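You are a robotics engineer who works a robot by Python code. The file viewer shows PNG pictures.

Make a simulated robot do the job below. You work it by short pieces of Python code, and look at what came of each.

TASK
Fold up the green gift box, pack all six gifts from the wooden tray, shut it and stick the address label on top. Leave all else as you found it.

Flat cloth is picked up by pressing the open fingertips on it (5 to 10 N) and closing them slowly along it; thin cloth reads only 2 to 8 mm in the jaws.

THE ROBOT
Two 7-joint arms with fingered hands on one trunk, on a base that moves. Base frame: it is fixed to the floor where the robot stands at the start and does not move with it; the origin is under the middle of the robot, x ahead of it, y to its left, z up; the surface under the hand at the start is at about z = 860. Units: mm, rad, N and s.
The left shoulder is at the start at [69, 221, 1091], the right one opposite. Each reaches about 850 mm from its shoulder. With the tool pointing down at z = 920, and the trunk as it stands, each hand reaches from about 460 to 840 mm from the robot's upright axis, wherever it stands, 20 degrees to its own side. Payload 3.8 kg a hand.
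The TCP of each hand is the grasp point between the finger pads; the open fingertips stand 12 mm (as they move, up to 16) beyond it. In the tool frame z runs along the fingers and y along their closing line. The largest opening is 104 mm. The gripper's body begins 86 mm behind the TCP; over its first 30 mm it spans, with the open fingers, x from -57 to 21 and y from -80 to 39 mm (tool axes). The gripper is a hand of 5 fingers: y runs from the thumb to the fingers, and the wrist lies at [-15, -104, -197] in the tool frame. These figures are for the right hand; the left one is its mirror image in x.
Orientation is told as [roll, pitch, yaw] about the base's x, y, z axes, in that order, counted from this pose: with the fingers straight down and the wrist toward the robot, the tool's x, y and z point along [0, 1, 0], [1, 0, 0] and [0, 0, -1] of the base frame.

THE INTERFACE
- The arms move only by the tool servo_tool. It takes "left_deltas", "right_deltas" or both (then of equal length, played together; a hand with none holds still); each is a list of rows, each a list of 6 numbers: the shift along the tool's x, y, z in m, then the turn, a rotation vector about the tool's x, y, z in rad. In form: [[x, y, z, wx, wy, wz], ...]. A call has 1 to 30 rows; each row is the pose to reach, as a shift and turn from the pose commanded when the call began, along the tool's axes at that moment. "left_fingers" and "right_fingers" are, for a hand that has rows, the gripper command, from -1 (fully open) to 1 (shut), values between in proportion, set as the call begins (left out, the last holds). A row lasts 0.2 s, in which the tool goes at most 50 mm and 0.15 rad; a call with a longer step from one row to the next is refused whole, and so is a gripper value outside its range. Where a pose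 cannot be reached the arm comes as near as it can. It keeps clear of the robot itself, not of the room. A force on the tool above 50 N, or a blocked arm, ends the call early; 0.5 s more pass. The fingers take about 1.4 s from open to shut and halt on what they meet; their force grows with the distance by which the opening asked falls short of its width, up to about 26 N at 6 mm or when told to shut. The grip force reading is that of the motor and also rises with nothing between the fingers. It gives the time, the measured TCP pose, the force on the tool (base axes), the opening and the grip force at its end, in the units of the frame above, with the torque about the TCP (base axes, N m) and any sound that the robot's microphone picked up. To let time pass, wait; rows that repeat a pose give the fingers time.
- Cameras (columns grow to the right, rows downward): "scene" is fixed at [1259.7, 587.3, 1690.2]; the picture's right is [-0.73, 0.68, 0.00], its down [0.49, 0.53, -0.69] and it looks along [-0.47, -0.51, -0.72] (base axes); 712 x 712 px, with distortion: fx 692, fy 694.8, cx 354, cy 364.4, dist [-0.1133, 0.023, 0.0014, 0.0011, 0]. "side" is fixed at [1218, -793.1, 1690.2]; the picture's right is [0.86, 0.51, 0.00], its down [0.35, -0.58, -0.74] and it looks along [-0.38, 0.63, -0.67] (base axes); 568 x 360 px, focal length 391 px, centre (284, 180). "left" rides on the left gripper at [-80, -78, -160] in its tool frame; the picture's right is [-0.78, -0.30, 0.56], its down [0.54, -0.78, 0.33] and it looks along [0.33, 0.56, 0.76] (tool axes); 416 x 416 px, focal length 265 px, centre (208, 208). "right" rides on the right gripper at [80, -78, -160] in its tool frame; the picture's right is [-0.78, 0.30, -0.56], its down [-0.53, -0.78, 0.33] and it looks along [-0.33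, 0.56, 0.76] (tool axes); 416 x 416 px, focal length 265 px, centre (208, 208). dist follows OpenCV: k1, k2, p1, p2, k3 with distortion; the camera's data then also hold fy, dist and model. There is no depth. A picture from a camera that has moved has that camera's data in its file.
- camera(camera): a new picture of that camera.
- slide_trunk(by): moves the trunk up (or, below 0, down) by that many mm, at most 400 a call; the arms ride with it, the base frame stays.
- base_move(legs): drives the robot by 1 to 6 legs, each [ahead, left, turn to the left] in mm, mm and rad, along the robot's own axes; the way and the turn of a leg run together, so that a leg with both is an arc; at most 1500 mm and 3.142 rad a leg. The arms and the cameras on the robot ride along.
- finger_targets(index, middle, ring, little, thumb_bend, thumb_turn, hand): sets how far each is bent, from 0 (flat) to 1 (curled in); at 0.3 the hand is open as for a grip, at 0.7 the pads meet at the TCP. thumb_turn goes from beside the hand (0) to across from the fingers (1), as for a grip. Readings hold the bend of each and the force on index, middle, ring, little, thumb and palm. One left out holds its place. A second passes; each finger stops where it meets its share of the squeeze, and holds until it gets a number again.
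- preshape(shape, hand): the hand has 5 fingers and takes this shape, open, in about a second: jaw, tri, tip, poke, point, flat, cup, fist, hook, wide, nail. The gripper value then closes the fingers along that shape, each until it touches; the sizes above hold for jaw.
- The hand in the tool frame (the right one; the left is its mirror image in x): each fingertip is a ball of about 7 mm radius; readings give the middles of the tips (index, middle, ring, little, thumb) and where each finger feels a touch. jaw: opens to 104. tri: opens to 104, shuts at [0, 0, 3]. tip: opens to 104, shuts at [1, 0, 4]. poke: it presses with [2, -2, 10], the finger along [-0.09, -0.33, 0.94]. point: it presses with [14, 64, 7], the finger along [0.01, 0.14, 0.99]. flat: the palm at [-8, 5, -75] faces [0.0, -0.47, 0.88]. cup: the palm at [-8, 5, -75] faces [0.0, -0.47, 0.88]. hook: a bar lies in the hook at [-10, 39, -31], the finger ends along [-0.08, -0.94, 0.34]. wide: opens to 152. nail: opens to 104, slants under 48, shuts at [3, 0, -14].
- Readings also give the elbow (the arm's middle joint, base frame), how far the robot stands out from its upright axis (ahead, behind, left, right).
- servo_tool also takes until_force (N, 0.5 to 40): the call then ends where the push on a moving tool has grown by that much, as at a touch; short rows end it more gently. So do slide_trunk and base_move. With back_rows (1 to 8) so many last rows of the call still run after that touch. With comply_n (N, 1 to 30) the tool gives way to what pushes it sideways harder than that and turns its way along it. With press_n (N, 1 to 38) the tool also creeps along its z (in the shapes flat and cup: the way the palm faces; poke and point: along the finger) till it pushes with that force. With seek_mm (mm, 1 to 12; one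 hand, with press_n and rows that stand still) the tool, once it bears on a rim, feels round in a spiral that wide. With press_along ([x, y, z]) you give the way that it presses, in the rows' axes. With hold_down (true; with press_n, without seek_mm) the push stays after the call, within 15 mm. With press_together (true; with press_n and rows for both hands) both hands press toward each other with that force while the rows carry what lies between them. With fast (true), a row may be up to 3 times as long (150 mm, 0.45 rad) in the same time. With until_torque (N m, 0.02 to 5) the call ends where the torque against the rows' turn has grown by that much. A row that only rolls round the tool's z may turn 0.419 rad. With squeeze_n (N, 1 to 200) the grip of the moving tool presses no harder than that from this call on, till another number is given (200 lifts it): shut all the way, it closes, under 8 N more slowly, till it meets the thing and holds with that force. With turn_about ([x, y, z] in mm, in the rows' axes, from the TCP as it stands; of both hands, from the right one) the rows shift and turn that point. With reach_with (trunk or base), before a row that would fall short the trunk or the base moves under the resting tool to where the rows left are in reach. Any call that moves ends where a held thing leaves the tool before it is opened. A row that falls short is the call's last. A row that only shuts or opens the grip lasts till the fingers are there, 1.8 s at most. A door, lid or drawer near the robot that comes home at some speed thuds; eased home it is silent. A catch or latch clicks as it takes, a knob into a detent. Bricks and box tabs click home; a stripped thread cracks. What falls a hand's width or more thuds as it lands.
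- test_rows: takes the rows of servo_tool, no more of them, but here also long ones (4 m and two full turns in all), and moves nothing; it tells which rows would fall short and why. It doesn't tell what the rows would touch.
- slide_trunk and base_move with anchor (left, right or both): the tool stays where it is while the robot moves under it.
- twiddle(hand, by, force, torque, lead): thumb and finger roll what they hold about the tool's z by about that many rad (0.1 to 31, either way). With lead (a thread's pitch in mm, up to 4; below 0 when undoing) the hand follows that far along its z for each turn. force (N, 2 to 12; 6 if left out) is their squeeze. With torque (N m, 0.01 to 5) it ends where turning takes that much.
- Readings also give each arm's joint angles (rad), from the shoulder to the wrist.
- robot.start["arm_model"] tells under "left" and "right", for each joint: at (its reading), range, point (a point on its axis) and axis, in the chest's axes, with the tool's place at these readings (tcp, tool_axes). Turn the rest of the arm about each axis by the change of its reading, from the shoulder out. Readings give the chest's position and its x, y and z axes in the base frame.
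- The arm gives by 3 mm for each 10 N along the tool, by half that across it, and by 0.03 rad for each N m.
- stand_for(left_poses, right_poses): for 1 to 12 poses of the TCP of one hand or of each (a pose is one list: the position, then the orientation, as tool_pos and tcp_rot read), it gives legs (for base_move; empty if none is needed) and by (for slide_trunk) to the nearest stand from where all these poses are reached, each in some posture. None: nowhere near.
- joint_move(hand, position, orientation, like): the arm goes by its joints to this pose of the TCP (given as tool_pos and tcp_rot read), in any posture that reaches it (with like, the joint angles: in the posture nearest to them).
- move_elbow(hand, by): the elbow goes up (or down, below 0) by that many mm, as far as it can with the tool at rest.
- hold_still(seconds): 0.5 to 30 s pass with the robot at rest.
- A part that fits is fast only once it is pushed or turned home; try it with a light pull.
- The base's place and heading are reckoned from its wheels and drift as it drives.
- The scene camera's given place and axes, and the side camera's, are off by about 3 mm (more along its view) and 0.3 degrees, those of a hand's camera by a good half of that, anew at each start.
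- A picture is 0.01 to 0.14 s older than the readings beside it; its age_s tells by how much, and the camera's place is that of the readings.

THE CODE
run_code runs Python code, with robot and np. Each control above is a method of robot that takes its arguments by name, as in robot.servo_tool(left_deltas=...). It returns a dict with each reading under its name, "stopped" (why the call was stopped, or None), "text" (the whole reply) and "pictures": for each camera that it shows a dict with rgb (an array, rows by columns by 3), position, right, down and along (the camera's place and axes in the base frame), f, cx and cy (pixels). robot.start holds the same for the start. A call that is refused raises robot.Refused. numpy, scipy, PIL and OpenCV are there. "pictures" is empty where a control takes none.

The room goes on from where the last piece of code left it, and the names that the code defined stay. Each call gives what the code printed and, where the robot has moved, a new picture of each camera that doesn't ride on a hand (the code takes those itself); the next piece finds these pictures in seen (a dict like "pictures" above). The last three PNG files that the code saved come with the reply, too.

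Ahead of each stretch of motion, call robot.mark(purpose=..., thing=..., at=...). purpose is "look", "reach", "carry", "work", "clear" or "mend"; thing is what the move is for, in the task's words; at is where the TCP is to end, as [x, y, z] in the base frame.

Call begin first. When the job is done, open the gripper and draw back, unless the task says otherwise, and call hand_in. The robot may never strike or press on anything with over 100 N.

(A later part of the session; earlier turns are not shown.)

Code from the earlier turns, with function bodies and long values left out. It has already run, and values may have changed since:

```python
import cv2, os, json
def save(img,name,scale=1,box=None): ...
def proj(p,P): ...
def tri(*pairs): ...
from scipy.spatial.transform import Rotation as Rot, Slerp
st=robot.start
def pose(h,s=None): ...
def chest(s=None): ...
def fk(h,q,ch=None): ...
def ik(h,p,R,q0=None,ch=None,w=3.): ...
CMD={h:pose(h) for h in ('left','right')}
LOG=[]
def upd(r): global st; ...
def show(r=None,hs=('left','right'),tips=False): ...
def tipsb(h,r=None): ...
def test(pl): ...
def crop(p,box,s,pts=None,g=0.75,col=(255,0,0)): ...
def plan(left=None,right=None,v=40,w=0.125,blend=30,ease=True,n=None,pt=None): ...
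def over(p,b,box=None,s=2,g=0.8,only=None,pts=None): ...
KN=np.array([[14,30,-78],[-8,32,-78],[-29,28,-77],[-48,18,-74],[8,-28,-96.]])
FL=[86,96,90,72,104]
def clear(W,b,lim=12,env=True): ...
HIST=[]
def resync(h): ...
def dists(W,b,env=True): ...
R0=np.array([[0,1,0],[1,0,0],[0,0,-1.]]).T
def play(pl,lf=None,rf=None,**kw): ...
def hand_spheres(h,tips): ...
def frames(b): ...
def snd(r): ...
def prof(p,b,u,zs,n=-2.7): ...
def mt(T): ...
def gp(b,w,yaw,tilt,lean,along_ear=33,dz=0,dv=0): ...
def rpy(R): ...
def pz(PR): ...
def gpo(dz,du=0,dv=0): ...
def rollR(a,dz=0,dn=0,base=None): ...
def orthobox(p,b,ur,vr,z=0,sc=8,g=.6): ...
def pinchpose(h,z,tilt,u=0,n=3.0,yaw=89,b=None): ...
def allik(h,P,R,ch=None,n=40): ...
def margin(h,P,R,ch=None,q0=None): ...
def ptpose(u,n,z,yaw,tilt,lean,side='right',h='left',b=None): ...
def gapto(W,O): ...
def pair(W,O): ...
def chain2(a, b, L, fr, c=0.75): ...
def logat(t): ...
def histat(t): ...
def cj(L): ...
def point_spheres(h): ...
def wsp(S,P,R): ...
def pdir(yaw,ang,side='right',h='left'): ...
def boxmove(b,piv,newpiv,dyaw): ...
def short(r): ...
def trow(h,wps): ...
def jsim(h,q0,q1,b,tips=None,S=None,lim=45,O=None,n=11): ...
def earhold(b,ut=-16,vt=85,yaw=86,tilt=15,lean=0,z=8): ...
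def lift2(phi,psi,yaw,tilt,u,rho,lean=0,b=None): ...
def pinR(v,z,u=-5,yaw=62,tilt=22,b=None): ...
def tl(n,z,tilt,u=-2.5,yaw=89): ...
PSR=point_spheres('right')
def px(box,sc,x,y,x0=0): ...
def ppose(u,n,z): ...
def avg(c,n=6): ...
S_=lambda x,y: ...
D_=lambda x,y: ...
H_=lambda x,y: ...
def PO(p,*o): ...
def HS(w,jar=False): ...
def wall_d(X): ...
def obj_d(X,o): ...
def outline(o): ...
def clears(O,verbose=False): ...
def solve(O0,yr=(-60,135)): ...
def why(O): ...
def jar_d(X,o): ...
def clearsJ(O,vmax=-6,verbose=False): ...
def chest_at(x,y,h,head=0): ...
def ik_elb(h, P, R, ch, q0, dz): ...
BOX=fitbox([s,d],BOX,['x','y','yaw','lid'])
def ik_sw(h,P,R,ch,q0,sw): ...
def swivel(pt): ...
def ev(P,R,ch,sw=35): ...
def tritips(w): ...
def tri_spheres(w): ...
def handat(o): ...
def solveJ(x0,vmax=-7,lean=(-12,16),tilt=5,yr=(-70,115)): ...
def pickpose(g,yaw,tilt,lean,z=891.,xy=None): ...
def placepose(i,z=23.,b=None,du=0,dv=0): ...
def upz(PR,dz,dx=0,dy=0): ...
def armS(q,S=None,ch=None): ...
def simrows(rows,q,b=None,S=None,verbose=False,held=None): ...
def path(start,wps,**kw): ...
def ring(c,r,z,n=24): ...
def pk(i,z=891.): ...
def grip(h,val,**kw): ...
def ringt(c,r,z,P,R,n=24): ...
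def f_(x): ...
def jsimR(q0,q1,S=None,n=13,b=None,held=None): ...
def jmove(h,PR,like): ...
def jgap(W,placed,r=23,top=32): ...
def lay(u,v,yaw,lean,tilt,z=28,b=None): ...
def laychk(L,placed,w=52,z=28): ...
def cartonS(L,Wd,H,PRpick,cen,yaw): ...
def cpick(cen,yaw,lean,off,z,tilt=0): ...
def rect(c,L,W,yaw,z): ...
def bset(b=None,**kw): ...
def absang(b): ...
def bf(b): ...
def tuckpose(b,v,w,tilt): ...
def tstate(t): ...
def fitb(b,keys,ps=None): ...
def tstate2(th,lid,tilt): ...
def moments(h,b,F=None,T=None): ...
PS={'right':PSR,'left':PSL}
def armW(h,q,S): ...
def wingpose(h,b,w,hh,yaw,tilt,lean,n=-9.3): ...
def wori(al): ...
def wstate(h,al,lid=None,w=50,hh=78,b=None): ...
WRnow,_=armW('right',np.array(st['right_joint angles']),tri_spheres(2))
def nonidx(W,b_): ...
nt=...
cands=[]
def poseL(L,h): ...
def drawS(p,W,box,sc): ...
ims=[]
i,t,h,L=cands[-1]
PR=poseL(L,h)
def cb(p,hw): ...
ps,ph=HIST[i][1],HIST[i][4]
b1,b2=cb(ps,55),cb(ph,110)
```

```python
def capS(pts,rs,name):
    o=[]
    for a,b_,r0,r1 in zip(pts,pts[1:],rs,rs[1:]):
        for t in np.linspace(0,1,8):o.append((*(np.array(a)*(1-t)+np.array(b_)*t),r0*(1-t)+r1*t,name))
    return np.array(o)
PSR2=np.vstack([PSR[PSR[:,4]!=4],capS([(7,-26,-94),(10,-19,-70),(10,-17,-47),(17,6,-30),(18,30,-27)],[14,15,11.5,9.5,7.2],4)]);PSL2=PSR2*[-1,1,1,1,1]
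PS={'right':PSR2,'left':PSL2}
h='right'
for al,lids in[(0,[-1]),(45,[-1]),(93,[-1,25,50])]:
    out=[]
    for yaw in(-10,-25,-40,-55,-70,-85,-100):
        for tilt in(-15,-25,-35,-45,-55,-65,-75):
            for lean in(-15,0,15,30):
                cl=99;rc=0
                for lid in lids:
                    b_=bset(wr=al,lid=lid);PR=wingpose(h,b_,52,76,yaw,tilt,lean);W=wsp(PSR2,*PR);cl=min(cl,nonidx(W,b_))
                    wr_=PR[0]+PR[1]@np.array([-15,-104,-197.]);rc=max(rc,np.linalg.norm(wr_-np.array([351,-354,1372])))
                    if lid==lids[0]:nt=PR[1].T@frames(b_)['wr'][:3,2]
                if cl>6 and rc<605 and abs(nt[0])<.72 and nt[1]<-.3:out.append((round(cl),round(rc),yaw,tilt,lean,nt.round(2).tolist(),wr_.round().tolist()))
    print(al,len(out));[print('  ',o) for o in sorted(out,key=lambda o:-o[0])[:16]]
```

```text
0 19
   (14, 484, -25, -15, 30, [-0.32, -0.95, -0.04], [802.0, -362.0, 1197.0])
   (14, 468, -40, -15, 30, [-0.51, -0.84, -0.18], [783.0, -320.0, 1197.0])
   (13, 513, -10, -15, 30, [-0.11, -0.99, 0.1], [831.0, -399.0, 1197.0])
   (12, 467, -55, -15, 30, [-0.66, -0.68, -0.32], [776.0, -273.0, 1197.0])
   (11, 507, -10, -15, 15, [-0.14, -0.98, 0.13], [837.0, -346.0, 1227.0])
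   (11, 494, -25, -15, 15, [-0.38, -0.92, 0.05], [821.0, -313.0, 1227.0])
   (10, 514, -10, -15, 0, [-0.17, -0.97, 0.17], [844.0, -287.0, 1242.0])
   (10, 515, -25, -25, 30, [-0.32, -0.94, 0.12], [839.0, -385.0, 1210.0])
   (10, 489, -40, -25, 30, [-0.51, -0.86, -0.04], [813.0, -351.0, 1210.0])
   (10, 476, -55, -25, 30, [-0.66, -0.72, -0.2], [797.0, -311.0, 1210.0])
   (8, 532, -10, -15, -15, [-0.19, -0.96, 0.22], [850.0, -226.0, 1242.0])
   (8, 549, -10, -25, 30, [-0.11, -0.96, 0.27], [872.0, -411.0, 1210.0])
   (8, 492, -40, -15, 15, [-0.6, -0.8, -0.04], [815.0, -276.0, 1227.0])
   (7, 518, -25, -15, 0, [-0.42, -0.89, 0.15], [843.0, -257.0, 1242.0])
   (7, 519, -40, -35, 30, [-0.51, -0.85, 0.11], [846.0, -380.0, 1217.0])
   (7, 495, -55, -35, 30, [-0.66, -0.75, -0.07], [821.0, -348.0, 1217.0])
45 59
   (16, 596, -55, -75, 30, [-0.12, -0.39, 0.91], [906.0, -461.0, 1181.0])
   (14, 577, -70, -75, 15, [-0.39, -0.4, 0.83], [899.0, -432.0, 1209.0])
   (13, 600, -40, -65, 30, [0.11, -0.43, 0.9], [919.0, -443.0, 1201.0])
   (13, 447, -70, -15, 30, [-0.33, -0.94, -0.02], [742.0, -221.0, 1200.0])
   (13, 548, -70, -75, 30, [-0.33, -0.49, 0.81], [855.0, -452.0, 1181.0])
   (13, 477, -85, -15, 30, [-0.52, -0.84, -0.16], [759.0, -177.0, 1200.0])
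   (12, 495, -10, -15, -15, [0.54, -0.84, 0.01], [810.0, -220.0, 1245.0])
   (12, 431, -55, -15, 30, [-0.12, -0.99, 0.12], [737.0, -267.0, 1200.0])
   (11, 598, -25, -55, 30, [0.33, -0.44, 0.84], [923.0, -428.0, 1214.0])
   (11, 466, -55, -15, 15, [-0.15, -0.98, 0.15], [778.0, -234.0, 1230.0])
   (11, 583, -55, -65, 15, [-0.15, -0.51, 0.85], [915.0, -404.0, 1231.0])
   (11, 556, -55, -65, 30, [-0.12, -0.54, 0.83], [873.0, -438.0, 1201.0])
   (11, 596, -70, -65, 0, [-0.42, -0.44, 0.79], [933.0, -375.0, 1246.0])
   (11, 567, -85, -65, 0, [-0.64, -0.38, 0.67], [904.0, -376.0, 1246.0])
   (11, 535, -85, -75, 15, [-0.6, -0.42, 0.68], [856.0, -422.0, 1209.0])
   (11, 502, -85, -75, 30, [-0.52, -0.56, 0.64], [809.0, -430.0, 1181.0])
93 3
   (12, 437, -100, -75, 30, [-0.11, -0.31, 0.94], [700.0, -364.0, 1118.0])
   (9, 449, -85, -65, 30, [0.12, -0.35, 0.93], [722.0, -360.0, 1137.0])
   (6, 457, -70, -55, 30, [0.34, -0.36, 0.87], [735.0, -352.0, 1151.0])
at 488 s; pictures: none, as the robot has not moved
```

```python
seen_=set()
for L in LOG:
    for h in('left','right'):
        if L.get(h+'_shape') in('fingers','flat','wide') and max(L[h+'_finger forces'])<.5:
            k=(L[h+'_shape'],tuple(np.round(L[h+'_bend'],1)))
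            if k not in seen_: seen_.add(k);print(L['t'],h,L[h+'_shape'],L[h+'_bend'],L[h+'_fingertips'])
seen_=set()
for L in LOG:
    if L.get('right_shape')=='jaw' and max(L['right_finger forces'])<.5:
        k=round(L['right_bend'][0]*20)
        if k not in seen_: seen_.add(k);print(L['right_bend'][0],L['right_fingertips'][0],L['right_fingertips'][1])
print(KN,FL)
```

```text
12.3 right fingers [0.6, 0.6, 0.62, 0.7, 0.33, 0.68] [[5.5, 20.4, 3.6], [-10.8, 20.4, 4.8], [-27.1, 18.3, 0.6], [-42.8, 9.4, -12.3], [45.6, -60.1, -6.9]]
15.4 right fingers [0.6, 0.6, 0.62, 0.68, 0.34, 0.03] [[5.5, 20.4, 3.6], [-10.8, 20.4, 4.8], [-27.1, 18.3, 0.6], [-41.0, 11.0, -12.5], [107.6, -28.1, -79.6]]
22.2 right fingers [0.28, 0.23, 0.24, 0.29, 0.34, 0.03] [[5.4, 64.1, 0.3], [-10.3, 71.1, 2.5], [-27.9, 68.8, -2.8], [-43.3, 57.5, -19.5], [107.6, -28.1, -79.6]]
29.3 right fingers [0.22, 0.22, 0.22, 0.3, 0.34, 0.03] [[7.2, 70.0, -1.5], [-9.2, 73.2, 0.8], [-27.8, 71.4, -3.4], [-43.3, 57.5, -19.5], [107.6, -28.1, -79.6]]
48.3 right fingers [0.22, 0.22, 0.22, 0.3, 0.04, 0.0] [[7.2, 70.0, -1.5], [-10.1, 72.2, 2.0], [-27.8, 71.4, -3.4], [-43.8, 55.2, -19.3], [107.0, -44.9, -88.4]]
80.4 right fingers [0.22, 0.26, 0.22, 0.3, 0.02, 0.0] [[7.2, 70.0, -1.5], [-11.2, 65.1, 4.6], [-27.8, 71.4, -3.4], [-43.8, 55.2, -19.3], [107.3, -44.9, -89.6]]
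81.6 right fingers [0.56, 0.66, 0.58, 0.6, 0.02, 0.0] [[7.9, 21.3, 7.1], [-10.4, 15.4, 2.4], [-29.0, 21.3, 2.7], [-40.9, 17.9, -8.5], [107.3, -44.9, -89.6]]
83.8 right fingers [0.78, 0.78, 0.78, 0.64, 0.02, 0.0] [[5.3, -8.9, -8.9], [-9.5, -7.2, -11.9], [-25.4, -9.7, -14.9], [-41.5, 12.7, -9.3], [107.3, -44.9, -89.6]]
190.7 left fingers [0.24, 0.07, 0.0, 0.21, 0.0, 0.97] [[-8.7, 66.0, 0.4], [10.6, 97.7, -12.7], [33.0, 98.0, -23.9], [48.7, 63.2, -22.8], [-2.1, -79.2, -7.5]]
191.6 left wide [0.13, 0.14, 0.11, 0.06, 0.0, 1.0] [[-4.9, 84.2, -13.9], [11.5, 86.6, -13.4], [28.2, 85.2, -16.9], [44.8, 73.4, -31.8], [0.2, -84.8, -15.5]]
193.4 left wide [0.14, 0.16, 0.13, 0.02, 0.0, 1.0] [[-5.7, 82.0, -13.6], [10.7, 83.2, -12.6], [28.3, 83.7, -16.7], [45.4, 75.1, -34.7], [-0.7, -84.2, -15.5]]
198.2 left wide [0.23, 0.24, 0.22, 0.16, 0.0, 1.0] [[-5.9, 70.3, -5.6], [11.3, 70.6, -3.8], [28.0, 71.0, -6.8], [43.0, 68.2, -27.6], [0.1, -71.0, -5.3]]
253.3 left flat [0.01, 0.02, 0.03, 0.03, 0.32, 0.15] [[-12.1, 95.5, -23.8], [10.3, 104.1, -17.0], [32.4, 95.8, -21.9], [52.9, 73.7, -33.7], [-52.2, 49.0, -44.3]]
254.2 left wide [0.14, 0.16, 0.11, 0.0, 0.0, 0.79] [[-5.7, 82.0, -14.4], [10.7, 83.7, -13.0], [28.9, 86.4, -18.1], [46.5, 78.4, -38.0], [-9.9, -74.2, -7.7]]
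0.54 [6.5, 27.9, 4.4] [-10.3, 28.2, 4.3]
0.7 [6.2, 5.7, 2.7] [-11.0, 7.8, 3.9]
0.32 [6.6, 57.5, 2.5] [-11.7, 58.9, 4.7]
0.61 [6.0, 19.3, 3.8] [-10.6, 3.1, 3.9]
[[ 14.  30. -78.]
 [ -8.  32. -78.]
 [-29.  28. -77.]
 [-48.  18. -74.]
 [  8. -28. -96.]] [86, 96, 90, 72, 104]
at 488 s; pictures: none, as the robot has not moved
```

```python
TI=np.array([[6.3,40,4],[-10.5,92,-9],[-31,93,-18],[-47,72,-30],[107.6,-28,-80]])
def ifS(T):
    T2=T.copy();T2[4]=[0,-8,3];S=hand_spheres('right',T2);S=S[S[:,4]!=4]
    return np.vstack([S,capS([(7,-26,-94),(50,-33,-90),T[4]],[14,14,8],4)])
IFR=ifS(TI);IF={'right':IFR,'left':IFR*[-1,1,1,1,1]};PS=IF
PTP={'right':TI[0],'left':TI[0]*[-1,1,1]}
print(IFR[IFR[:,4]==0][::3,:4].round().tolist())
h='right'
def tipfirst(W,b_,k):
    D=dists(W,b_,env=False)[k];I=np.where(W[:,4]==0)[0];return D[I[:-6]].min()
for al,lids in[(0,[-1]),(45,[-1]),(93,[-1,25,50])]:
    out=[]
    for yaw in(-10,-25,-40,-55,-70,-85,-100):
        for tilt in(-5,-15,-25,-35,-45):
            for lean in(-15,0,15):
                cl=99;rc=0
                for lid in lids:
                    b_=bset(wr=al,lid=lid);PR=wingpose(h,b_,52,76,yaw,tilt,lean);W=wsp(IFR,*PR);cl=min(cl,nonidx(W,b_))
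                    wr_=PR[0]+PR[1]@np.array([-15,-104,-197.]);rc=max(rc,np.linalg.norm(wr_-np.array([351,-354,1372])))
                    if lid==lids[0]:nt=PR[1].T@frames(b_)['wr'][:3,2];tf=tipfirst(W,b_,'wr')
                if cl>8 and rc<595 and abs(nt[0])<.55 and nt[1]<-.5 and tf>2.5:out.append((round(cl),round(tf),round(rc),yaw,tilt,lean,nt.round(2).tolist(),wr_.round().tolist()))
    print(al,len(out));[print('  ',o) for o in sorted(out,key=lambda o:-o[0])[:12]]
```

```text
[[14.0, 30.0, -78.0, 9.0], [13.0, 35.0, -66.0, 9.0], [11.0, 40.0, -53.0, 9.0], [10.0, 44.0, -41.0, 9.0], [9.0, 46.0, -32.0, 9.0], [8.0, 46.0, -16.0, 8.0], [7.0, 43.0, -3.0, 7.0]]
0 8
   (44, 15, 586, -25, -35, 15, [-0.38, -0.85, 0.36], [923.0, -348.0, 1242.0])
   (34, 11, 549, -25, -25, 15, [-0.38, -0.9, 0.21], [883.0, -331.0, 1238.0])
   (30, 13, 566, -10, -25, 15, [-0.14, -0.94, 0.3], [901.0, -348.0, 1238.0])
   (27, 13, 573, -25, -25, 0, [-0.42, -0.86, 0.3], [906.0, -273.0, 1252.0])
   (19, 14, 574, -10, -25, 0, [-0.17, -0.93, 0.34], [908.0, -286.0, 1252.0])
   (18, 6, 517, -25, -15, 15, [-0.38, -0.92, 0.05], [845.0, -313.0, 1227.0])
   (14, 8, 530, -10, -15, 15, [-0.14, -0.98, 0.13], [860.0, -341.0, 1227.0])
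   (9, 9, 541, -25, -15, 0, [-0.42, -0.89, 0.15], [867.0, -258.0, 1240.0])
45 26
   (47, 22, 541, -55, -45, 15, [-0.15, -0.77, 0.62], [876.0, -348.0, 1242.0])
   (46, 23, 563, -40, -45, 15, [0.1, -0.73, 0.68], [899.0, -355.0, 1242.0])
   (46, 23, 587, -55, -45, 0, [-0.17, -0.74, 0.65], [925.0, -309.0, 1256.0])
   (44, 19, 521, -70, -45, 15, [-0.39, -0.76, 0.52], [856.0, -335.0, 1242.0])
   (43, 21, 575, -70, -45, 0, [-0.42, -0.68, 0.6], [913.0, -309.0, 1256.0])
   (40, 22, 587, -25, -45, 15, [0.35, -0.64, 0.68], [923.0, -357.0, 1242.0])
   (40, 16, 506, -70, -35, 15, [-0.39, -0.84, 0.38], [837.0, -296.0, 1245.0])
   (38, 18, 562, -70, -35, 0, [-0.42, -0.78, 0.47], [895.0, -270.0, 1259.0])
   (37, 18, 515, -55, -35, 15, [-0.15, -0.87, 0.48], [848.0, -315.0, 1245.0])
   (34, 19, 529, -40, -35, 15, [0.1, -0.84, 0.54], [864.0, -331.0, 1245.0])
   (32, 19, 564, -55, -35, 0, [-0.17, -0.84, 0.51], [898.0, -275.0, 1259.0])
   (29, 19, 547, -25, -35, 15, [0.35, -0.75, 0.56], [883.0, -342.0, 1245.0])
93 14
   (29, 24, 487, -85, -45, 15, [0.13, -0.67, 0.73], [769.0, -284.0, 1179.0])
   (27, 22, 500, -70, -45, 15, [0.38, -0.58, 0.73], [786.0, -302.0, 1179.0])
   (27, 24, 535, -100, -45, 0, [-0.12, -0.7, 0.71], [821.0, -269.0, 1193.0])
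   (26, 23, 544, -85, -45, 0, [0.14, -0.7, 0.7], [831.0, -275.0, 1193.0])
   (24, 23, 480, -100, -45, 15, [-0.12, -0.72, 0.68], [758.0, -263.0, 1179.0])
   (22, 21, 555, -70, -45, 0, [0.39, -0.65, 0.65], [843.0, -277.0, 1193.0])
   (19, 20, 488, -70, -35, 15, [0.38, -0.69, 0.61], [768.0, -263.0, 1182.0])
   (17, 21, 487, -85, -35, 15, [0.13, -0.79, 0.6], [762.0, -242.0, 1182.0])
   (15, 20, 547, -100, -35, 0, [-0.12, -0.81, 0.57], [825.0, -227.0, 1196.0])
   (14, 20, 545, -85, -35, 0, [0.14, -0.81, 0.57], [825.0, -232.0, 1196.0])
   (13, 20, 493, -100, -35, 15, [-0.12, -0.83, 0.55], [762.0, -220.0, 1182.0])
   (12, 18, 545, -70, -35, 0, [0.39, -0.75, 0.53], [826.0, -238.0, 1196.0])
at 488 s; pictures: none, as the robot has not moved
```

```python
def wori(al):
    return (np.interp(al,[0,45,93],[-25,-52,-80]),np.interp(al,[0,45,93],[-25,-35,-43]),np.interp(al,[0,45,93],[10,8,3]))
def wstate(h,al,lid=None,w=None,hh=76,b=None,n=-9.3):
    b_=dict(b or BOX);b_['wl' if h=='left' else 'wr']=al
    if lid is not None:b_['lid']=lid
    if w is None:w=np.interp(al,[0,93],[54,50])
    return b_,wingpose(h,b_,w,hh,*wori(al),n=n)
def simh(h,rows,q,S,bs,O=None,verbose=True,lim=14):
    for i,PR in enumerate(rows):
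        b_=bs[i] if isinstance(bs,list) else bs
        q,e,a,m=ik(h,*PR,q);W,pt=armW(h,q,S)
        if verbose:print('  ',PR[0].round(),'e %.1f m %.2f'%(e,m),q.round(2),'rch',round(np.linalg.norm(pt[5]-pt[1])),'easel',round(dists(W,b_)['easel'].min()),('gap %d'%gapto(W,O[i] if isinstance(O,list) else O)) if O is not None else '',clear(W,b_,lim))
    return q
print(resync('left'))
A1=wstate('left',0,n=-20)[1];A0=wingpose('left',BOX,78,105,*wori(0),n=-28)
plL=plan(left=[A0,A1],v=45,blend=25,pt={'left':PTP['left']})
qL=simh('left',plL['left'],np.array(st['left_joint angles']),IF['left'],BOX,WRnow)
als=[0,8,18,29,40,51,62,73,83,90,94]
sw=[wstate('left',a) for a in als]
qL=simh('left',[x[1] for x in sw],qL,IF['left'],[x[0] for x in sw],WRnow)
```

```text
[-0.3  1.1  0.4]
   [ 749.  213. 1175.] e 0.0 m 0.54 [ 1.11  1.68 -1.19  1.94 -1.    0.85  2.35] rch 400 easel 419 gap 140 
   [ 757.  205. 1167.] e 0.0 m 0.44 [ 1.1   1.65 -1.19  1.95 -1.11  0.82  2.54] rch 398 easel 407 gap 138 
   [ 766.  196. 1158.] e 0.0 m 0.21 [ 1.1   1.6  -1.19  1.96 -1.25  0.81  2.77] rch 397 easel 388 gap 120 
   [ 776.  187. 1148.] e 0.3 m 0.00 [ 2.42  1.52 -2.54  1.95 -1.34  0.78  2.97] rch 399 easel 371 gap 103 
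   [ 787.  177. 1139.] e 6.5 m 0.00 [ 2.34  1.39 -2.54  1.86 -1.2   0.72  2.97] rch 419 easel 369 gap 98 
   [ 798.  167. 1130.] e 12.3 m 0.00 [ 2.26  1.27 -2.54  1.76 -1.05  0.67  2.97] rch 440 easel 367 gap 96 
   [ 809.  157. 1122.] e 17.5 m 0.00 [ 2.19  1.15 -2.54  1.67 -0.9   0.64  2.97] rch 461 easel 366 gap 99 
   [ 822.  146. 1113.] e 22.3 m 0.00 [ 2.12  1.05 -2.54  1.57 -0.75  0.63  2.97] rch 481 easel 367 gap 107 
   [ 834.  136. 1104.] e 26.6 m 0.00 [ 2.05  0.95 -2.54  1.47 -0.62  0.63  2.97] rch 501 easel 370 gap 112 
   [ 848.  126. 1095.] e 30.4 m 0.00 [ 1.98  0.87 -2.54  1.37 -0.49  0.64  2.97] rch 518 easel 375 gap 103 
   [ 861.  115. 1087.] e 33.6 m 0.00 [ 1.91  0.8  -2.54  1.28 -0.37  0.64  2.97] rch 533 easel 382 gap 100 
   [ 876.  105. 1077.] e 36.0 m 0.00 [ 1.84  0.75 -2.54  1.21 -0.25  0.62  2.97] rch 544 easel 388 gap 102 idx-wl:8
   [ 876.   85. 1056.] e 35.2 m 0.00 [ 1.8   0.74 -2.54  1.26 -0.18  0.49  2.97] rch 536 easel 371 gap 82 idx-wl:-2
   [ 873.   77. 1046.] e 34.3 m 0.00 [ 1.79  0.74 -2.54  1.3  -0.16  0.43  2.97] rch 530 easel 361 gap 72 idx-wl:-6
   [ 897.   84. 1028.] e 30.2 m 0.00 [ 1.72  0.66 -2.54  1.16 -0.13  0.47  2.97] rch 552 easel 376 gap 79 
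   [ 891.   82. 1030.] e 32.5 m 0.00 [ 1.73  0.71 -2.54  1.25 -0.07  0.37  2.97] rch 537 easel 376 gap 81 
   [ 884.   77. 1032.] e 35.3 m 0.00 [ 1.74  0.78 -2.54  1.42  0.05  0.16  2.97] rch 509 easel 371 gap 80 idx-wl:13
   [ 877.   71. 1034.] e 0.0 m 0.21 [ 1.82  0.64 -2.32  1.38  1.84 -0.87  1.43] rch 517 easel 368 gap 63 idx-wl:0
   [ 871.   63. 1036.] e 0.0 m 0.21 [ 1.83  0.64 -2.33  1.4   1.86 -0.88  1.54] rch 513 easel 361 gap 67 idx-wl:0
   [ 866.   54. 1038.] e 0.0 m 0.20 [ 1.84  0.63 -2.33  1.42  1.89 -0.9   1.66] rch 509 easel 353 gap 68 idx-wl:0
   [ 863.   45. 1040.] e 0.0 m 0.20 [ 1.84  0.61 -2.34  1.43  1.91 -0.92  1.78] rch 508 easel 345 gap 68 idx-wl:0
   [ 862.   34. 1041.] e 0.0 m 0.20 [ 1.84  0.6  -2.34  1.43  1.95 -0.93  1.88] rch 507 easel 337 gap 66 idx-wl:0
   [ 863.   25. 1043.] e 0.0 m 0.20 [ 1.84  0.59 -2.33  1.43  1.98 -0.93  1.98] rch 508 easel 331 gap 64 idx-wl:0
   [ 864.   18. 1043.] e 0.0 m 0.21 [ 1.84  0.58 -2.33  1.42  2.   -0.93  2.05] rch 509 easel 327 gap 59 idx-wl:0
   [ 865.   15. 1044.] e 0.0 m 0.21 [ 1.84  0.57 -2.33  1.42  2.01 -0.93  2.07] rch 509 easel 324 gap 56 idx-wl:0
at 488 s; pictures: scene, side
```

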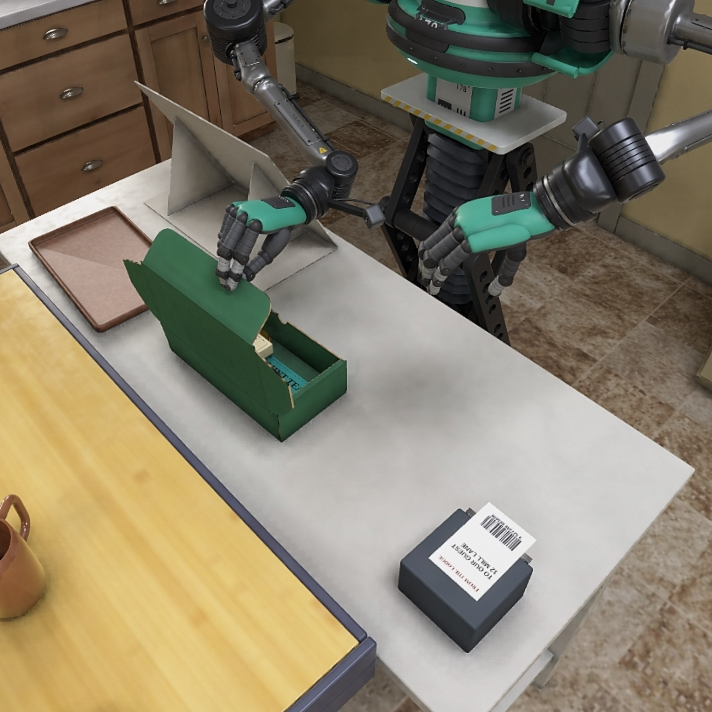

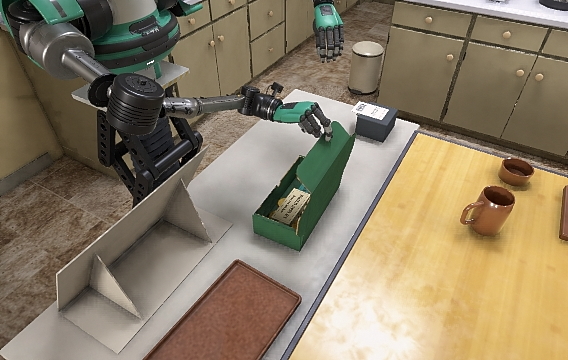

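```python
def jsimh(h,q0,q1,S,b=None,O=None,n=11,lim=30):
    b=b or BOX
    for t in np.linspace(0,1,n):
        q=np.array(q0)*(1-t)+np.array(q1)*t;W,pt=armW(h,q,S);P,R,_=fk(h,q)
        print('  ',P.round(),np.degrees(rpy(R)).round(),'elb',pt[3].round(),('gap %d'%gapto(W,O)) if O is not None else '',clear(W,b,lim))
A0=wingpose('left',BOX,66,135,*wori(0),n=-30)
for sw_ in(5,):
    qA,e=ik_sw('left',*A0,chest(),np.array([1.5,.75,-1.8,1.3,1.4,-1.1,1.3]),sw_);print(qA.round(2),e)
    jsimh('left',st['left_joint angles'],qA,IF['left'],O=WRnow)
old=CMD['left'];CMD['left']=A0
pl_=plan(left=[A1],v=30,pt={'left':PTP['left']});CMD['left']=old
qL=simh('left',pl_['left'],qA,IF['left'],BOX,WRnow)
qL=simh('left',[x[1] for x in sw],qL,IF['left'],[x[0] for x in sw],WRnow)
```

```text
[ 1.5   0.73 -1.67  1.21  1.49 -1.16  1.02] 4.629829630789124e-06
   [ 744.  217. 1181.] [  0. -10. -50.] elb [ 344.  382. 1385.] gap 143 
   [ 802.  183. 1213.] [ -2. -26. -46.] elb [ 369.  382. 1372.] gap 153 
   [ 859.  168. 1243.] [ -7. -38. -35.] elb [ 395.  379. 1361.] gap 158 
   [ 912.  171. 1262.] [-16. -45. -20.] elb [ 422.  373. 1353.] gap 182 
   [ 958.  182. 1263.] [-25. -45.  -2.] elb [ 448.  364. 1346.] gap 197 
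   [ 993.  194. 1244.] [-31. -39.  12.] elb [ 474.  353. 1342.] gap 200 
   [1012.  199. 1210.] [-31. -29.  21.] elb [ 500.  339. 1340.] gap 201 
   [1014.  192. 1168.] [-27. -18.  25.] elb [ 524.  323. 1340.] gap 192 
   [ 998.  171. 1127.] [-22.  -5.  27.] elb [ 546.  305. 1342.] gap 172 
   [ 966.  138. 1097.] [-16.  10.  26.] elb [ 567.  284. 1346.] gap 140 
   [ 922.   98. 1085.] [-11.  25.  24.] elb [ 585.  262. 1352.] gap 95 
   [ 906.   91. 1072.] e 0.0 m 0.84 [ 1.49  0.77 -1.69  1.3   1.46 -1.13  1.09] rch 529 easel 374 gap 74 idx-wl:12
   [ 889.   84. 1059.] e 0.0 m 0.83 [ 1.48  0.8  -1.71  1.39  1.42 -1.11  1.15] rch 515 easel 356 gap 53 idx-wl:-5
   [ 873.   77. 1046.] e 0.0 m 0.81 [ 1.46  0.83 -1.72  1.47  1.38 -1.09  1.21] rch 501 easel 338 gap 34 idx-wl:-1
   [ 897.   84. 1028.] e 0.0 m 0.82 [ 1.42  0.76 -1.72  1.3   1.42 -1.05  1.12] rch 529 easel 360 gap 51 idx-wl:0
   [ 891.   82. 1030.] e 0.0 m 0.82 [ 1.43  0.76 -1.72  1.33  1.42 -1.09  1.22] rch 525 easel 364 gap 55 idx-wl:0
   [ 884.   77. 1032.] e 0.0 m 0.82 [ 1.43  0.77 -1.72  1.35  1.43 -1.12  1.33] rch 521 easel 368 gap 59 idx-wl:0
   [ 877.   71. 1034.] e 0.0 m 0.82 [ 1.44  0.78 -1.72  1.38  1.44 -1.15  1.45] rch 517 easel 368 gap 63 idx-wl:0
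   [ 871.   63. 1036.] e 0.0 m 0.80 [ 1.44  0.78 -1.71  1.4   1.46 -1.18  1.57] rch 513 easel 361 gap 67 idx-wl:0
   [ 866.   54. 1038.] e 0.0 m 0.77 [ 1.44  0.78 -1.71  1.42  1.47 -1.2   1.7 ] rch 509 easel 353 gap 68 idx-wl:0
   [ 863.   45. 1040.] e 0.0 m 0.75 [ 1.44  0.77 -1.7   1.43  1.49 -1.23  1.82] rch 508 easel 345 gap 68 idx-wl:0
   [ 862.   34. 1041.] e 0.0 m 0.74 [ 1.43  0.76 -1.7   1.43  1.51 -1.24  1.94] rch 507 easel 337 gap 66 idx-wl:0
   [ 863.   25. 1043.] e 0.0 m 0.73 [ 1.43  0.74 -1.69  1.43  1.53 -1.25  2.05] rch 508 easel 331 gap 64 idx-wl:0
   [ 864.   18. 1043.] e 0.0 m 0.73 [ 1.42  0.73 -1.68  1.42  1.54 -1.25  2.12] rch 509 easel 327 gap 59 idx-wl:0
   [ 865.   15. 1044.] e 0.0 m 0.73 [ 1.42  0.73 -1.68  1.42  1.55 -1.25  2.15] rch 509 easel 324 gap 56 idx-wl:0
at 488 s; pictures: none, as the robot has not moved
```

```python
A1=wstate('left',0,n=-20)[1];print(A1[0])
robot.mark(purpose='reach',thing='left wing of the box lid',at=[float(x) for x in A1[0].round()])
r=upd(robot.finger_targets(index=0.45,middle=0.08,ring=0.05,little=0.1,thumb_bend=0.3,thumb_turn=0.0,hand='left'));print(r['left_bend'],r['left_fingertips'])
r=jmove('left',A0,qA);show(r);print(r['left_bend'],r['left_fingertips'],resync('left'))
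pL=avg('left',3);s=avg('scene',3);d=avg('side',3)
save(over(pL,BOX,s=2.4,g=.65),'a.png');save(over(s,bf(BOX),(100,130,420,450),3),'b.png')
```

```text
[ 907.88   84.8  1026.97]
[0.45, 0.15, 0.13, 0.16, 0.3, 0.66] [[-5.9, 38.8, 3.8], [11.2, 84.3, -4.7], [31.3, 82.0, -12.9], [48.0, 66.0, -26.2], [-48.0, -60.4, -7.3]]
t 493.2 stopped None | sound []
  left pos [921.4, 97.9, 1085.3] rot [-0.191, 0.43, 0.422] F [-0.2, -1.3, -0.3] w 133.7 ff [0.0, 0.1, 0.1, 0.0, 0.0, 0.0] q [ 1.45  0.74 -1.58  1.22  1.43 -1.2   1.02] elb [ 584.  265. 1339.]
  right pos [896.9, -46.3, 1103.2] rot [0.002, -0.84, 0.072] F [0.4, 2.8, 2.6] w 0.1 ff [24.4, 25.0, 0.1, 0.1, 22.2, 0.0] q [ 1.31  0.17 -1.92  1.57 -0.25 -1.4   1.94] elb [ 632. -376. 1287.]
[0.45, 0.08, 0.05, 0.08, 0.29, 0.02] [[-5.9, 38.8, 3.8], [10.4, 95.0, -9.9], [31.2, 91.7, -17.9], [50.3, 71.6, -30.3], [-107.9, -29.2, -79.9]] [ 0.8 -0.2 -0.7]
at 493 s; pictures: scene, side, a.png, b.png
```

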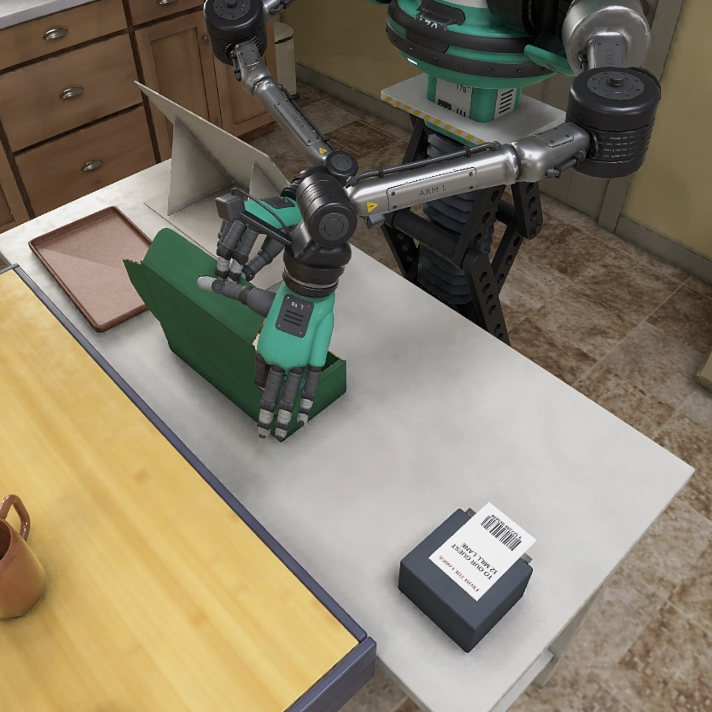

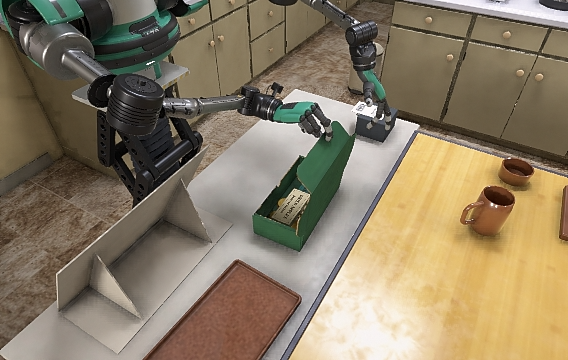

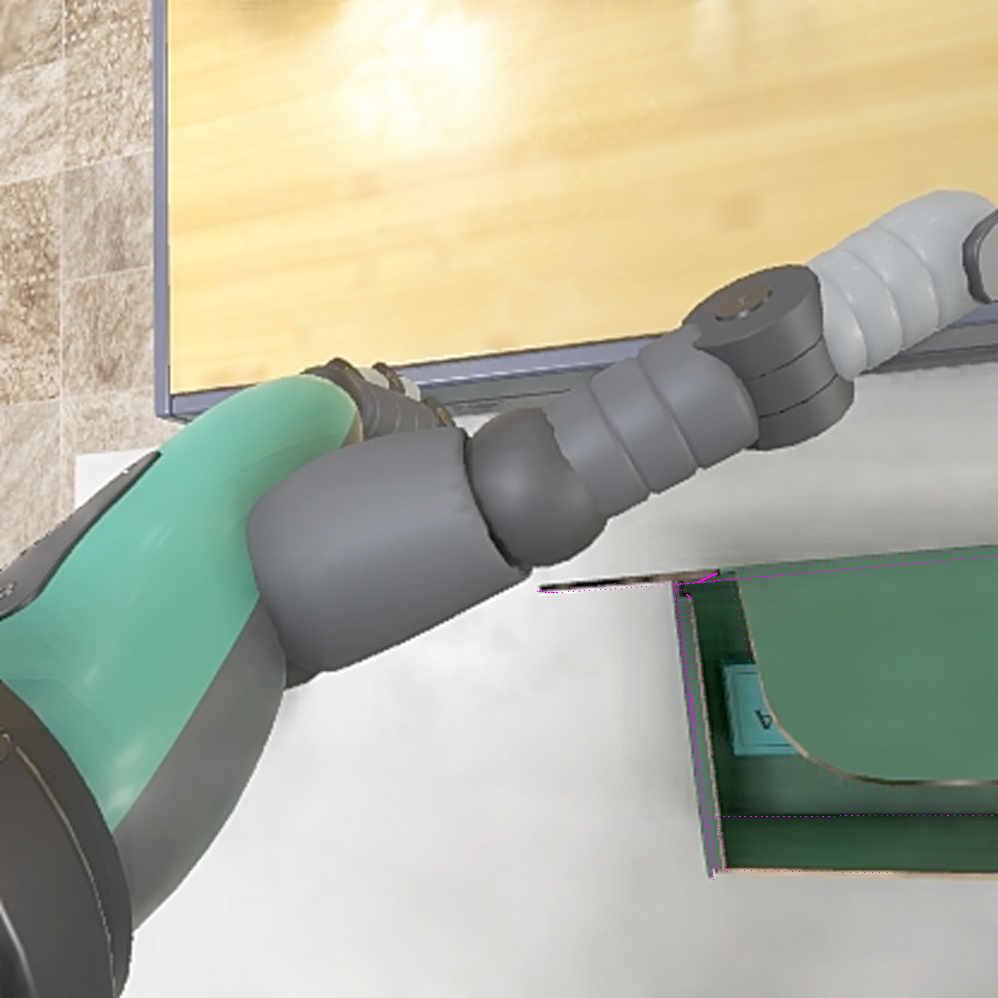

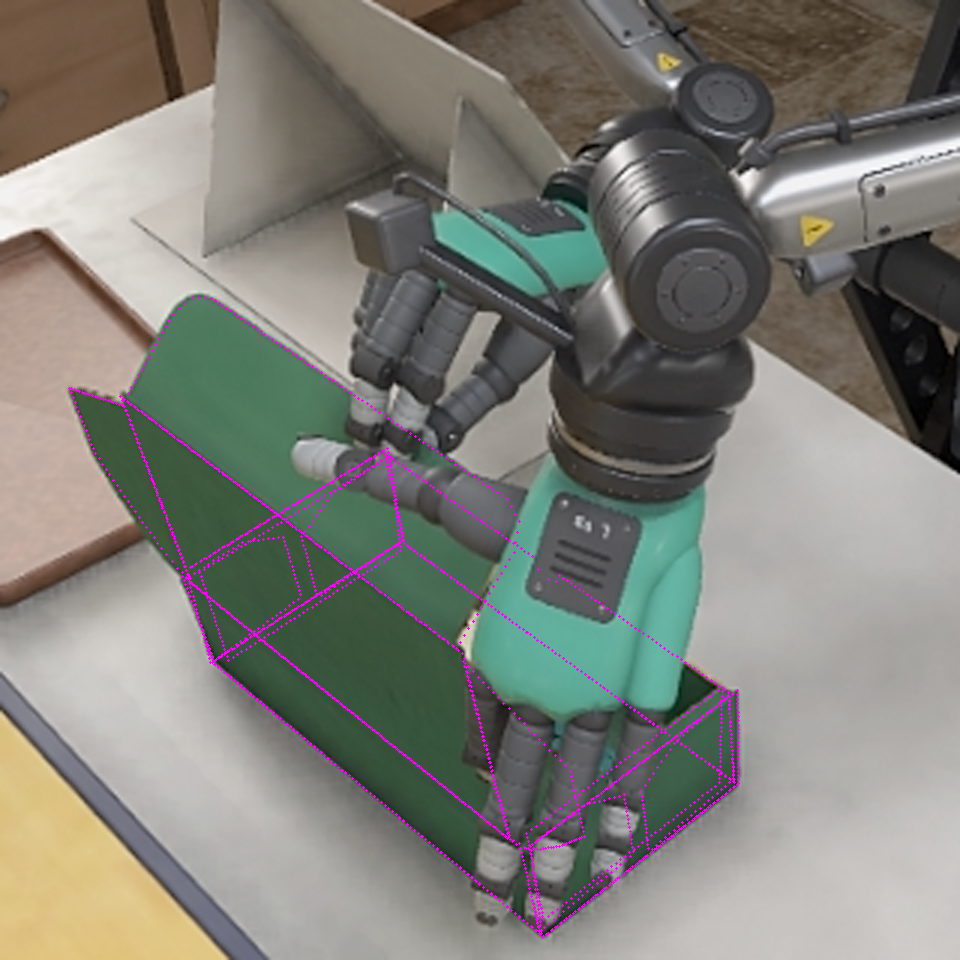

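```python
PTP['left']=np.array([-5.9,38.8,3.8])
A1=wstate('left',0,n=-17)[1]
rows=plan(left=[upz(A1,22,6,4),A1],n=3,ease=False,blend=15)['left']
als=[2,10,20,31,42,53,64,75,84,90,93]
sw=[wstate('left',a) for a in als]
qL=simh('left',rows+[x[1] for x in sw],np.array(st['left_joint angles']),IF['left'],[BOX]*3+[x[0] for x in sw],WRnow)
pl={'left':rows+[x[1] for x in sw]};test(pl)
r=play({'left':rows})
robot.mark(purpose='work',thing='left wing of the box lid',at=[float(x) for x in sw[-1][1][0].round()])
r=play({'left':[x[1] for x in sw]});show(r);print(r['left_fingertips'],r['left_touch'])
pL=avg('left',3);s=avg('scene',3);d=avg('side',3);pR=avg('right',3)
Bn=sw[-1][0]
save(over(pL,Bn,s=2.2,g=.65),'a.png');save(over(s,bf(Bn),(100,180,400,460),3.3),'b.png');save(over(pR,Bn,s=2.2,g=.65),'c.png')
```

```text
[ 917.   93. 1065.] e 0.0 m 0.82 [ 1.42  0.74 -1.59  1.23  1.41 -1.16  1.04] rch 541 easel 383 gap 81 
   [ 911.   88. 1046.] e 0.0 m 0.85 [ 1.39  0.74 -1.6   1.25  1.39 -1.13  1.07] rch 538 easel 374 gap 68 idx-wl:13
   [ 906.   85. 1027.] e 0.0 m 0.89 [ 1.36  0.74 -1.62  1.25  1.38 -1.09  1.09] rch 537 easel 367 gap 58 idx-wl:9
   [ 897.   84. 1028.] e 0.0 m 0.88 [ 1.36  0.76 -1.62  1.31  1.36 -1.1   1.14] rch 529 easel 362 gap 53 idx-wl:1
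   [ 891.   81. 1029.] e 0.0 m 0.85 [ 1.37  0.77 -1.62  1.33  1.37 -1.13  1.23] rch 525 easel 365 gap 56 idx-wl:1
   [ 883.   76. 1032.] e 0.0 m 0.81 [ 1.37  0.78 -1.62  1.36  1.38 -1.17  1.34] rch 521 easel 369 gap 61 idx-wl:1
   [ 876.   70. 1034.] e 0.0 m 0.78 [ 1.37  0.78 -1.62  1.38  1.39 -1.2   1.46] rch 516 easel 367 gap 65 idx-wl:1
   [ 871.   62. 1036.] e 0.0 m 0.75 [ 1.37  0.79 -1.61  1.4   1.41 -1.22  1.59] rch 512 easel 361 gap 68 idx-wl:1
   [ 866.   53. 1038.] e 0.0 m 0.73 [ 1.37  0.78 -1.61  1.42  1.42 -1.25  1.71] rch 509 easel 353 gap 69 idx-wl:1
   [ 864.   43. 1039.] e 0.0 m 0.70 [ 1.36  0.77 -1.6   1.43  1.44 -1.27  1.84] rch 508 easel 344 gap 68 idx-wl:1
   [ 863.   33. 1041.] e 0.0 m 0.69 [ 1.36  0.76 -1.59  1.43  1.46 -1.29  1.96] rch 507 easel 337 gap 67 idx-wl:1
   [ 864.   25. 1042.] e 0.0 m 0.68 [ 1.36  0.75 -1.58  1.43  1.47 -1.29  2.05] rch 508 easel 331 gap 63 idx-wl:1
   [ 865.   19. 1042.] e 0.0 m 0.68 [ 1.35  0.74 -1.58  1.42  1.48 -1.29  2.11] rch 509 easel 327 gap 59 idx-wl:1
   [ 866.   16. 1043.] e 0.0 m 0.68 [ 1.35  0.73 -1.58  1.42  1.49 -1.29  2.14] rch 509 easel 326 gap 57 idx-wl:1
14 rows: every row is in reach
left fingertips at the last pose, as now bent (base frame): [[876.0, 41.0, 1014.0], [866.0, 93.0, 985.0], [846.0, 99.0, 992.0], [825.0, 94.0, 1014.0], [972.0, 38.0, 1127.0]]
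t 497.1 stopped None | sound []
  left pos [866.0, 16.9, 1043.1] rot [-0.072, 0.747, 1.415] F [1.5, 1.4, -1.2] w 135.9 ff [2.7, 0.1, 0.0, 0.1, 0.0, 0.0] q [ 1.36  0.74 -1.58  1.43  1.49 -1.3   2.15] elb [ 577.  265. 1319.]
  right pos [897.0, -47.6, 1103.9] rot [0.004, -0.842, 0.07] F [-1.2, -1.2, 5.0] w 0.1 ff [13.5, 9.9, 0.0, 0.0, 21.4, 0.0] q [ 1.32  0.18 -1.92  1.57 -0.24 -1.4   1.94] elb [ 632. -376. 1285.]
[[-4.6, 42.9, 1.6], [10.4, 95.0, -9.9], [31.2, 91.7, -17.9], [50.3, 71.6, -30.3], [-107.9, -29.2, -79.9]] [[-4.7, 39.1, 5.4], None, None, None, None]
at 497 s; pictures: scene, side, a.png, b.png, c.png
```

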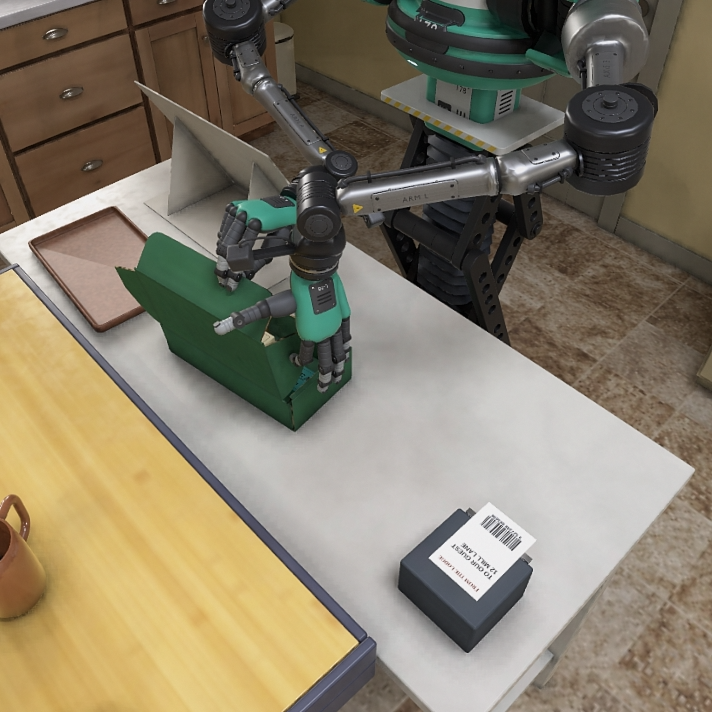

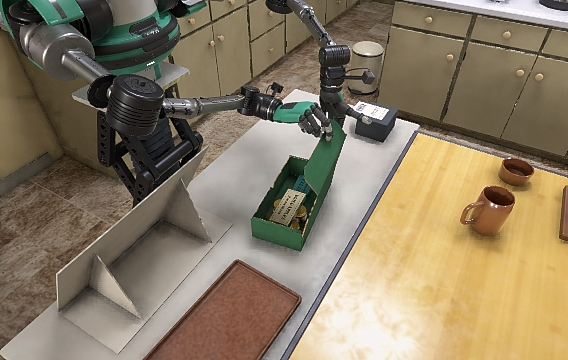

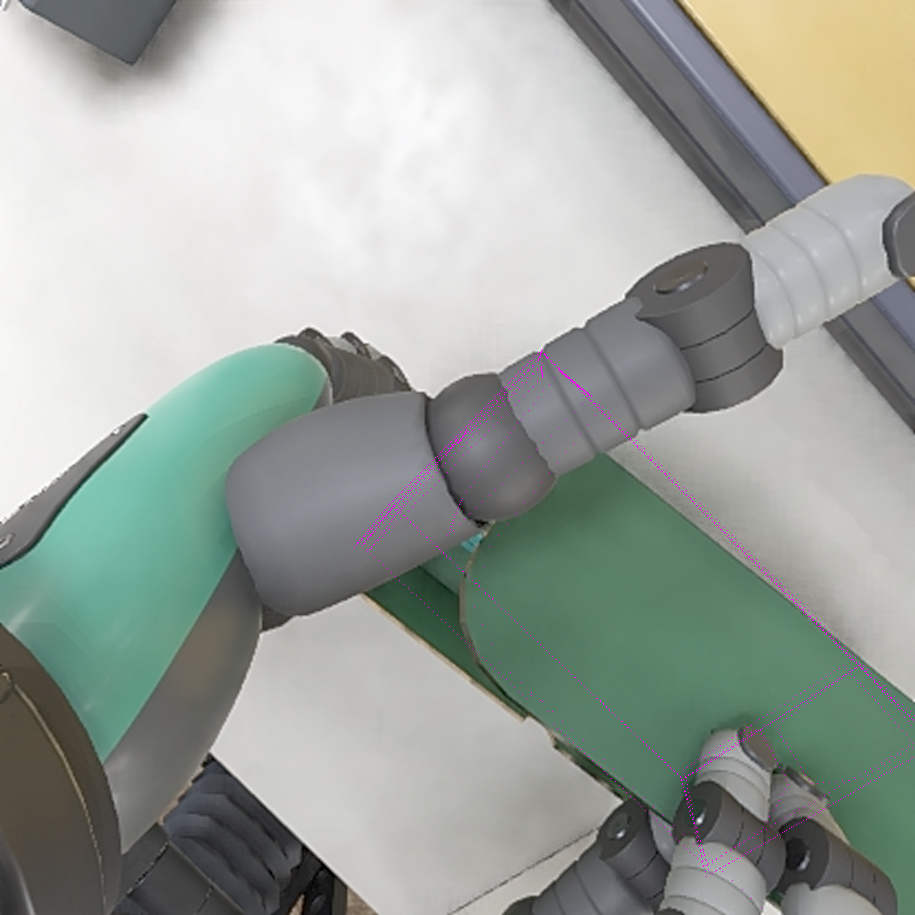

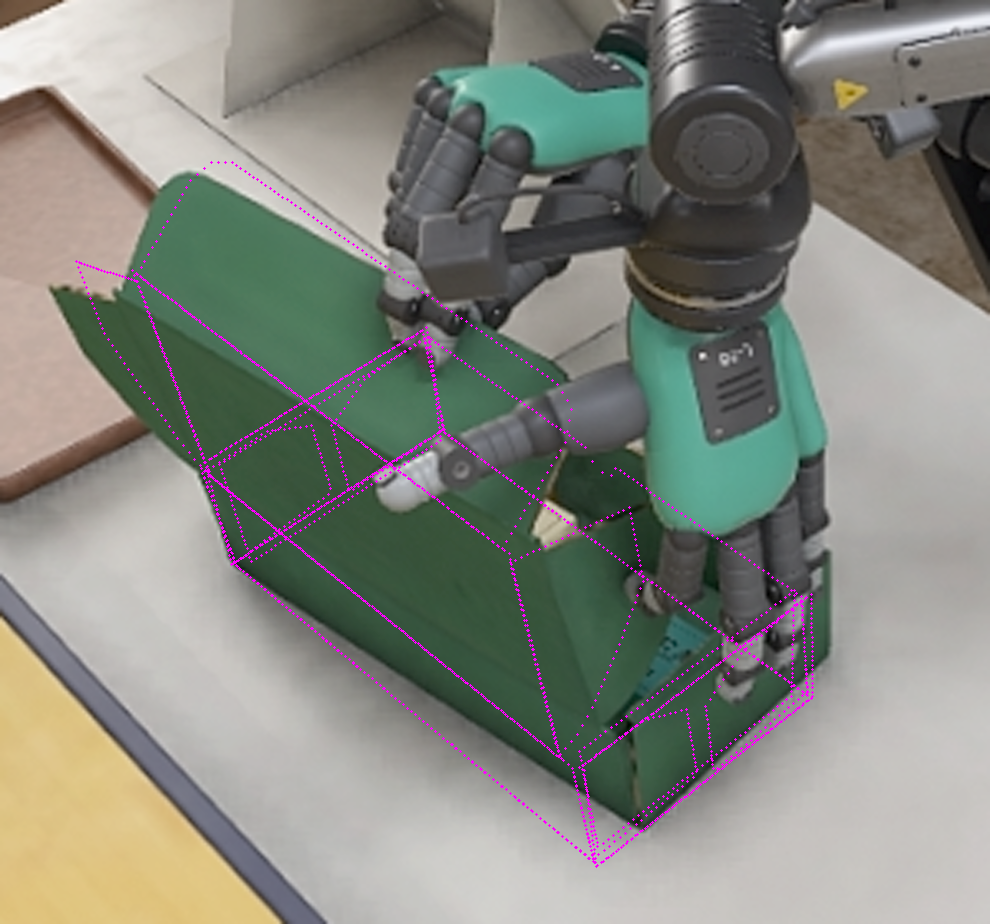

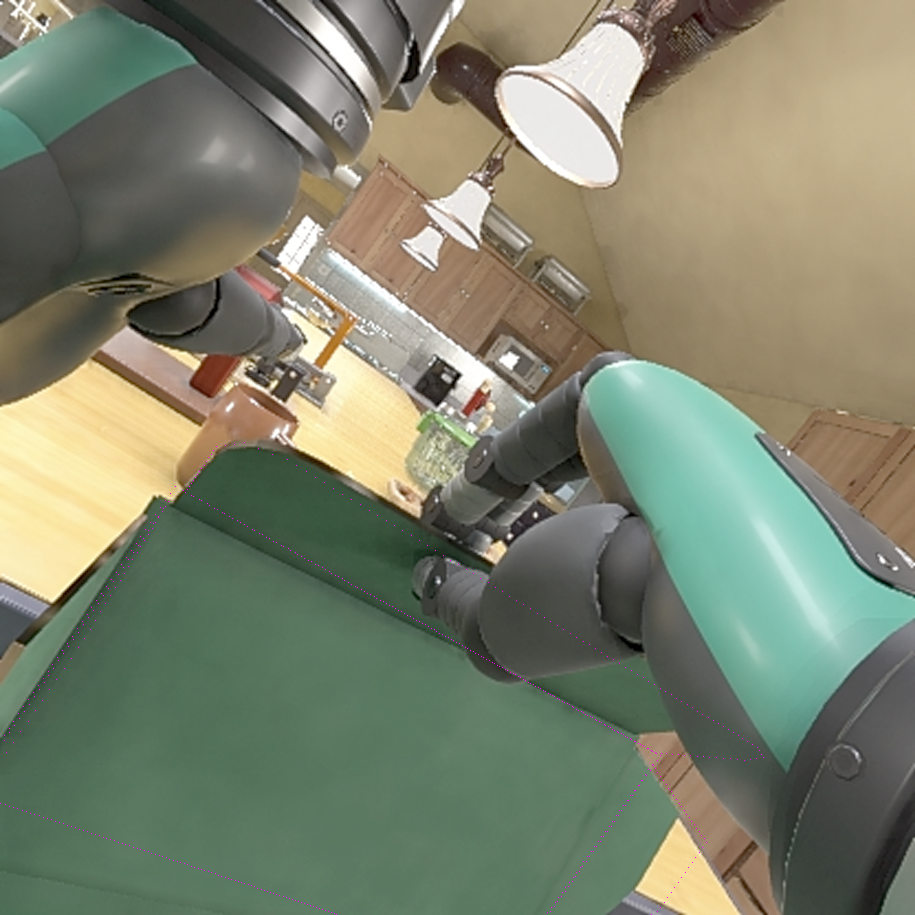

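```python
Bn=fitb(bset(x=842,y=-100,yaw=10,wl=88,lid=-5,tuck=58),['x','y','yaw','lid','tuck','wl'])
Bn=fitb(Bn,['x','y','yaw','lid','tuck','wl','b'])
save(over(pL,Bn,s=2.2,g=.65),'a.png');save(over(s,bf(Bn),(100,180,400,460),3.3),'b.png');save(over(pR,Bn,s=2.2,g=.65),'c.png')
def inpanel(k,X,b): return (np.linalg.inv(frames(b)[k])@np.r_[X,1])[:3].round(1)
def touchb(h,i=0):
    P,R=pose(h);return P+R@np.array(st[h+'_touch'][i])
print(inpanel('wl',tipsb('left')[0],Bn),inpanel('wl',touchb('left'),Bn),inpanel('tuck',tipsb('right')[4],Bn))
```

```text
{'x': 838.4, 'y': -104.0, 'yaw': 9.8, 'lid': -7.6, 'tuck': 58.5, 'wl': 95.4} 2515
{'x': 838.6, 'y': -103.7, 'yaw': 9.8, 'lid': -6.8, 'tuck': 52.9, 'wl': 102.1, 'b': 85.7} 2394
[ 27.4 -74.7 -19.7] [ 29.8 -74.2 -14.9] [51.7 45.7  5.5]
at 497 s; pictures: a.png, b.png, c.png
```

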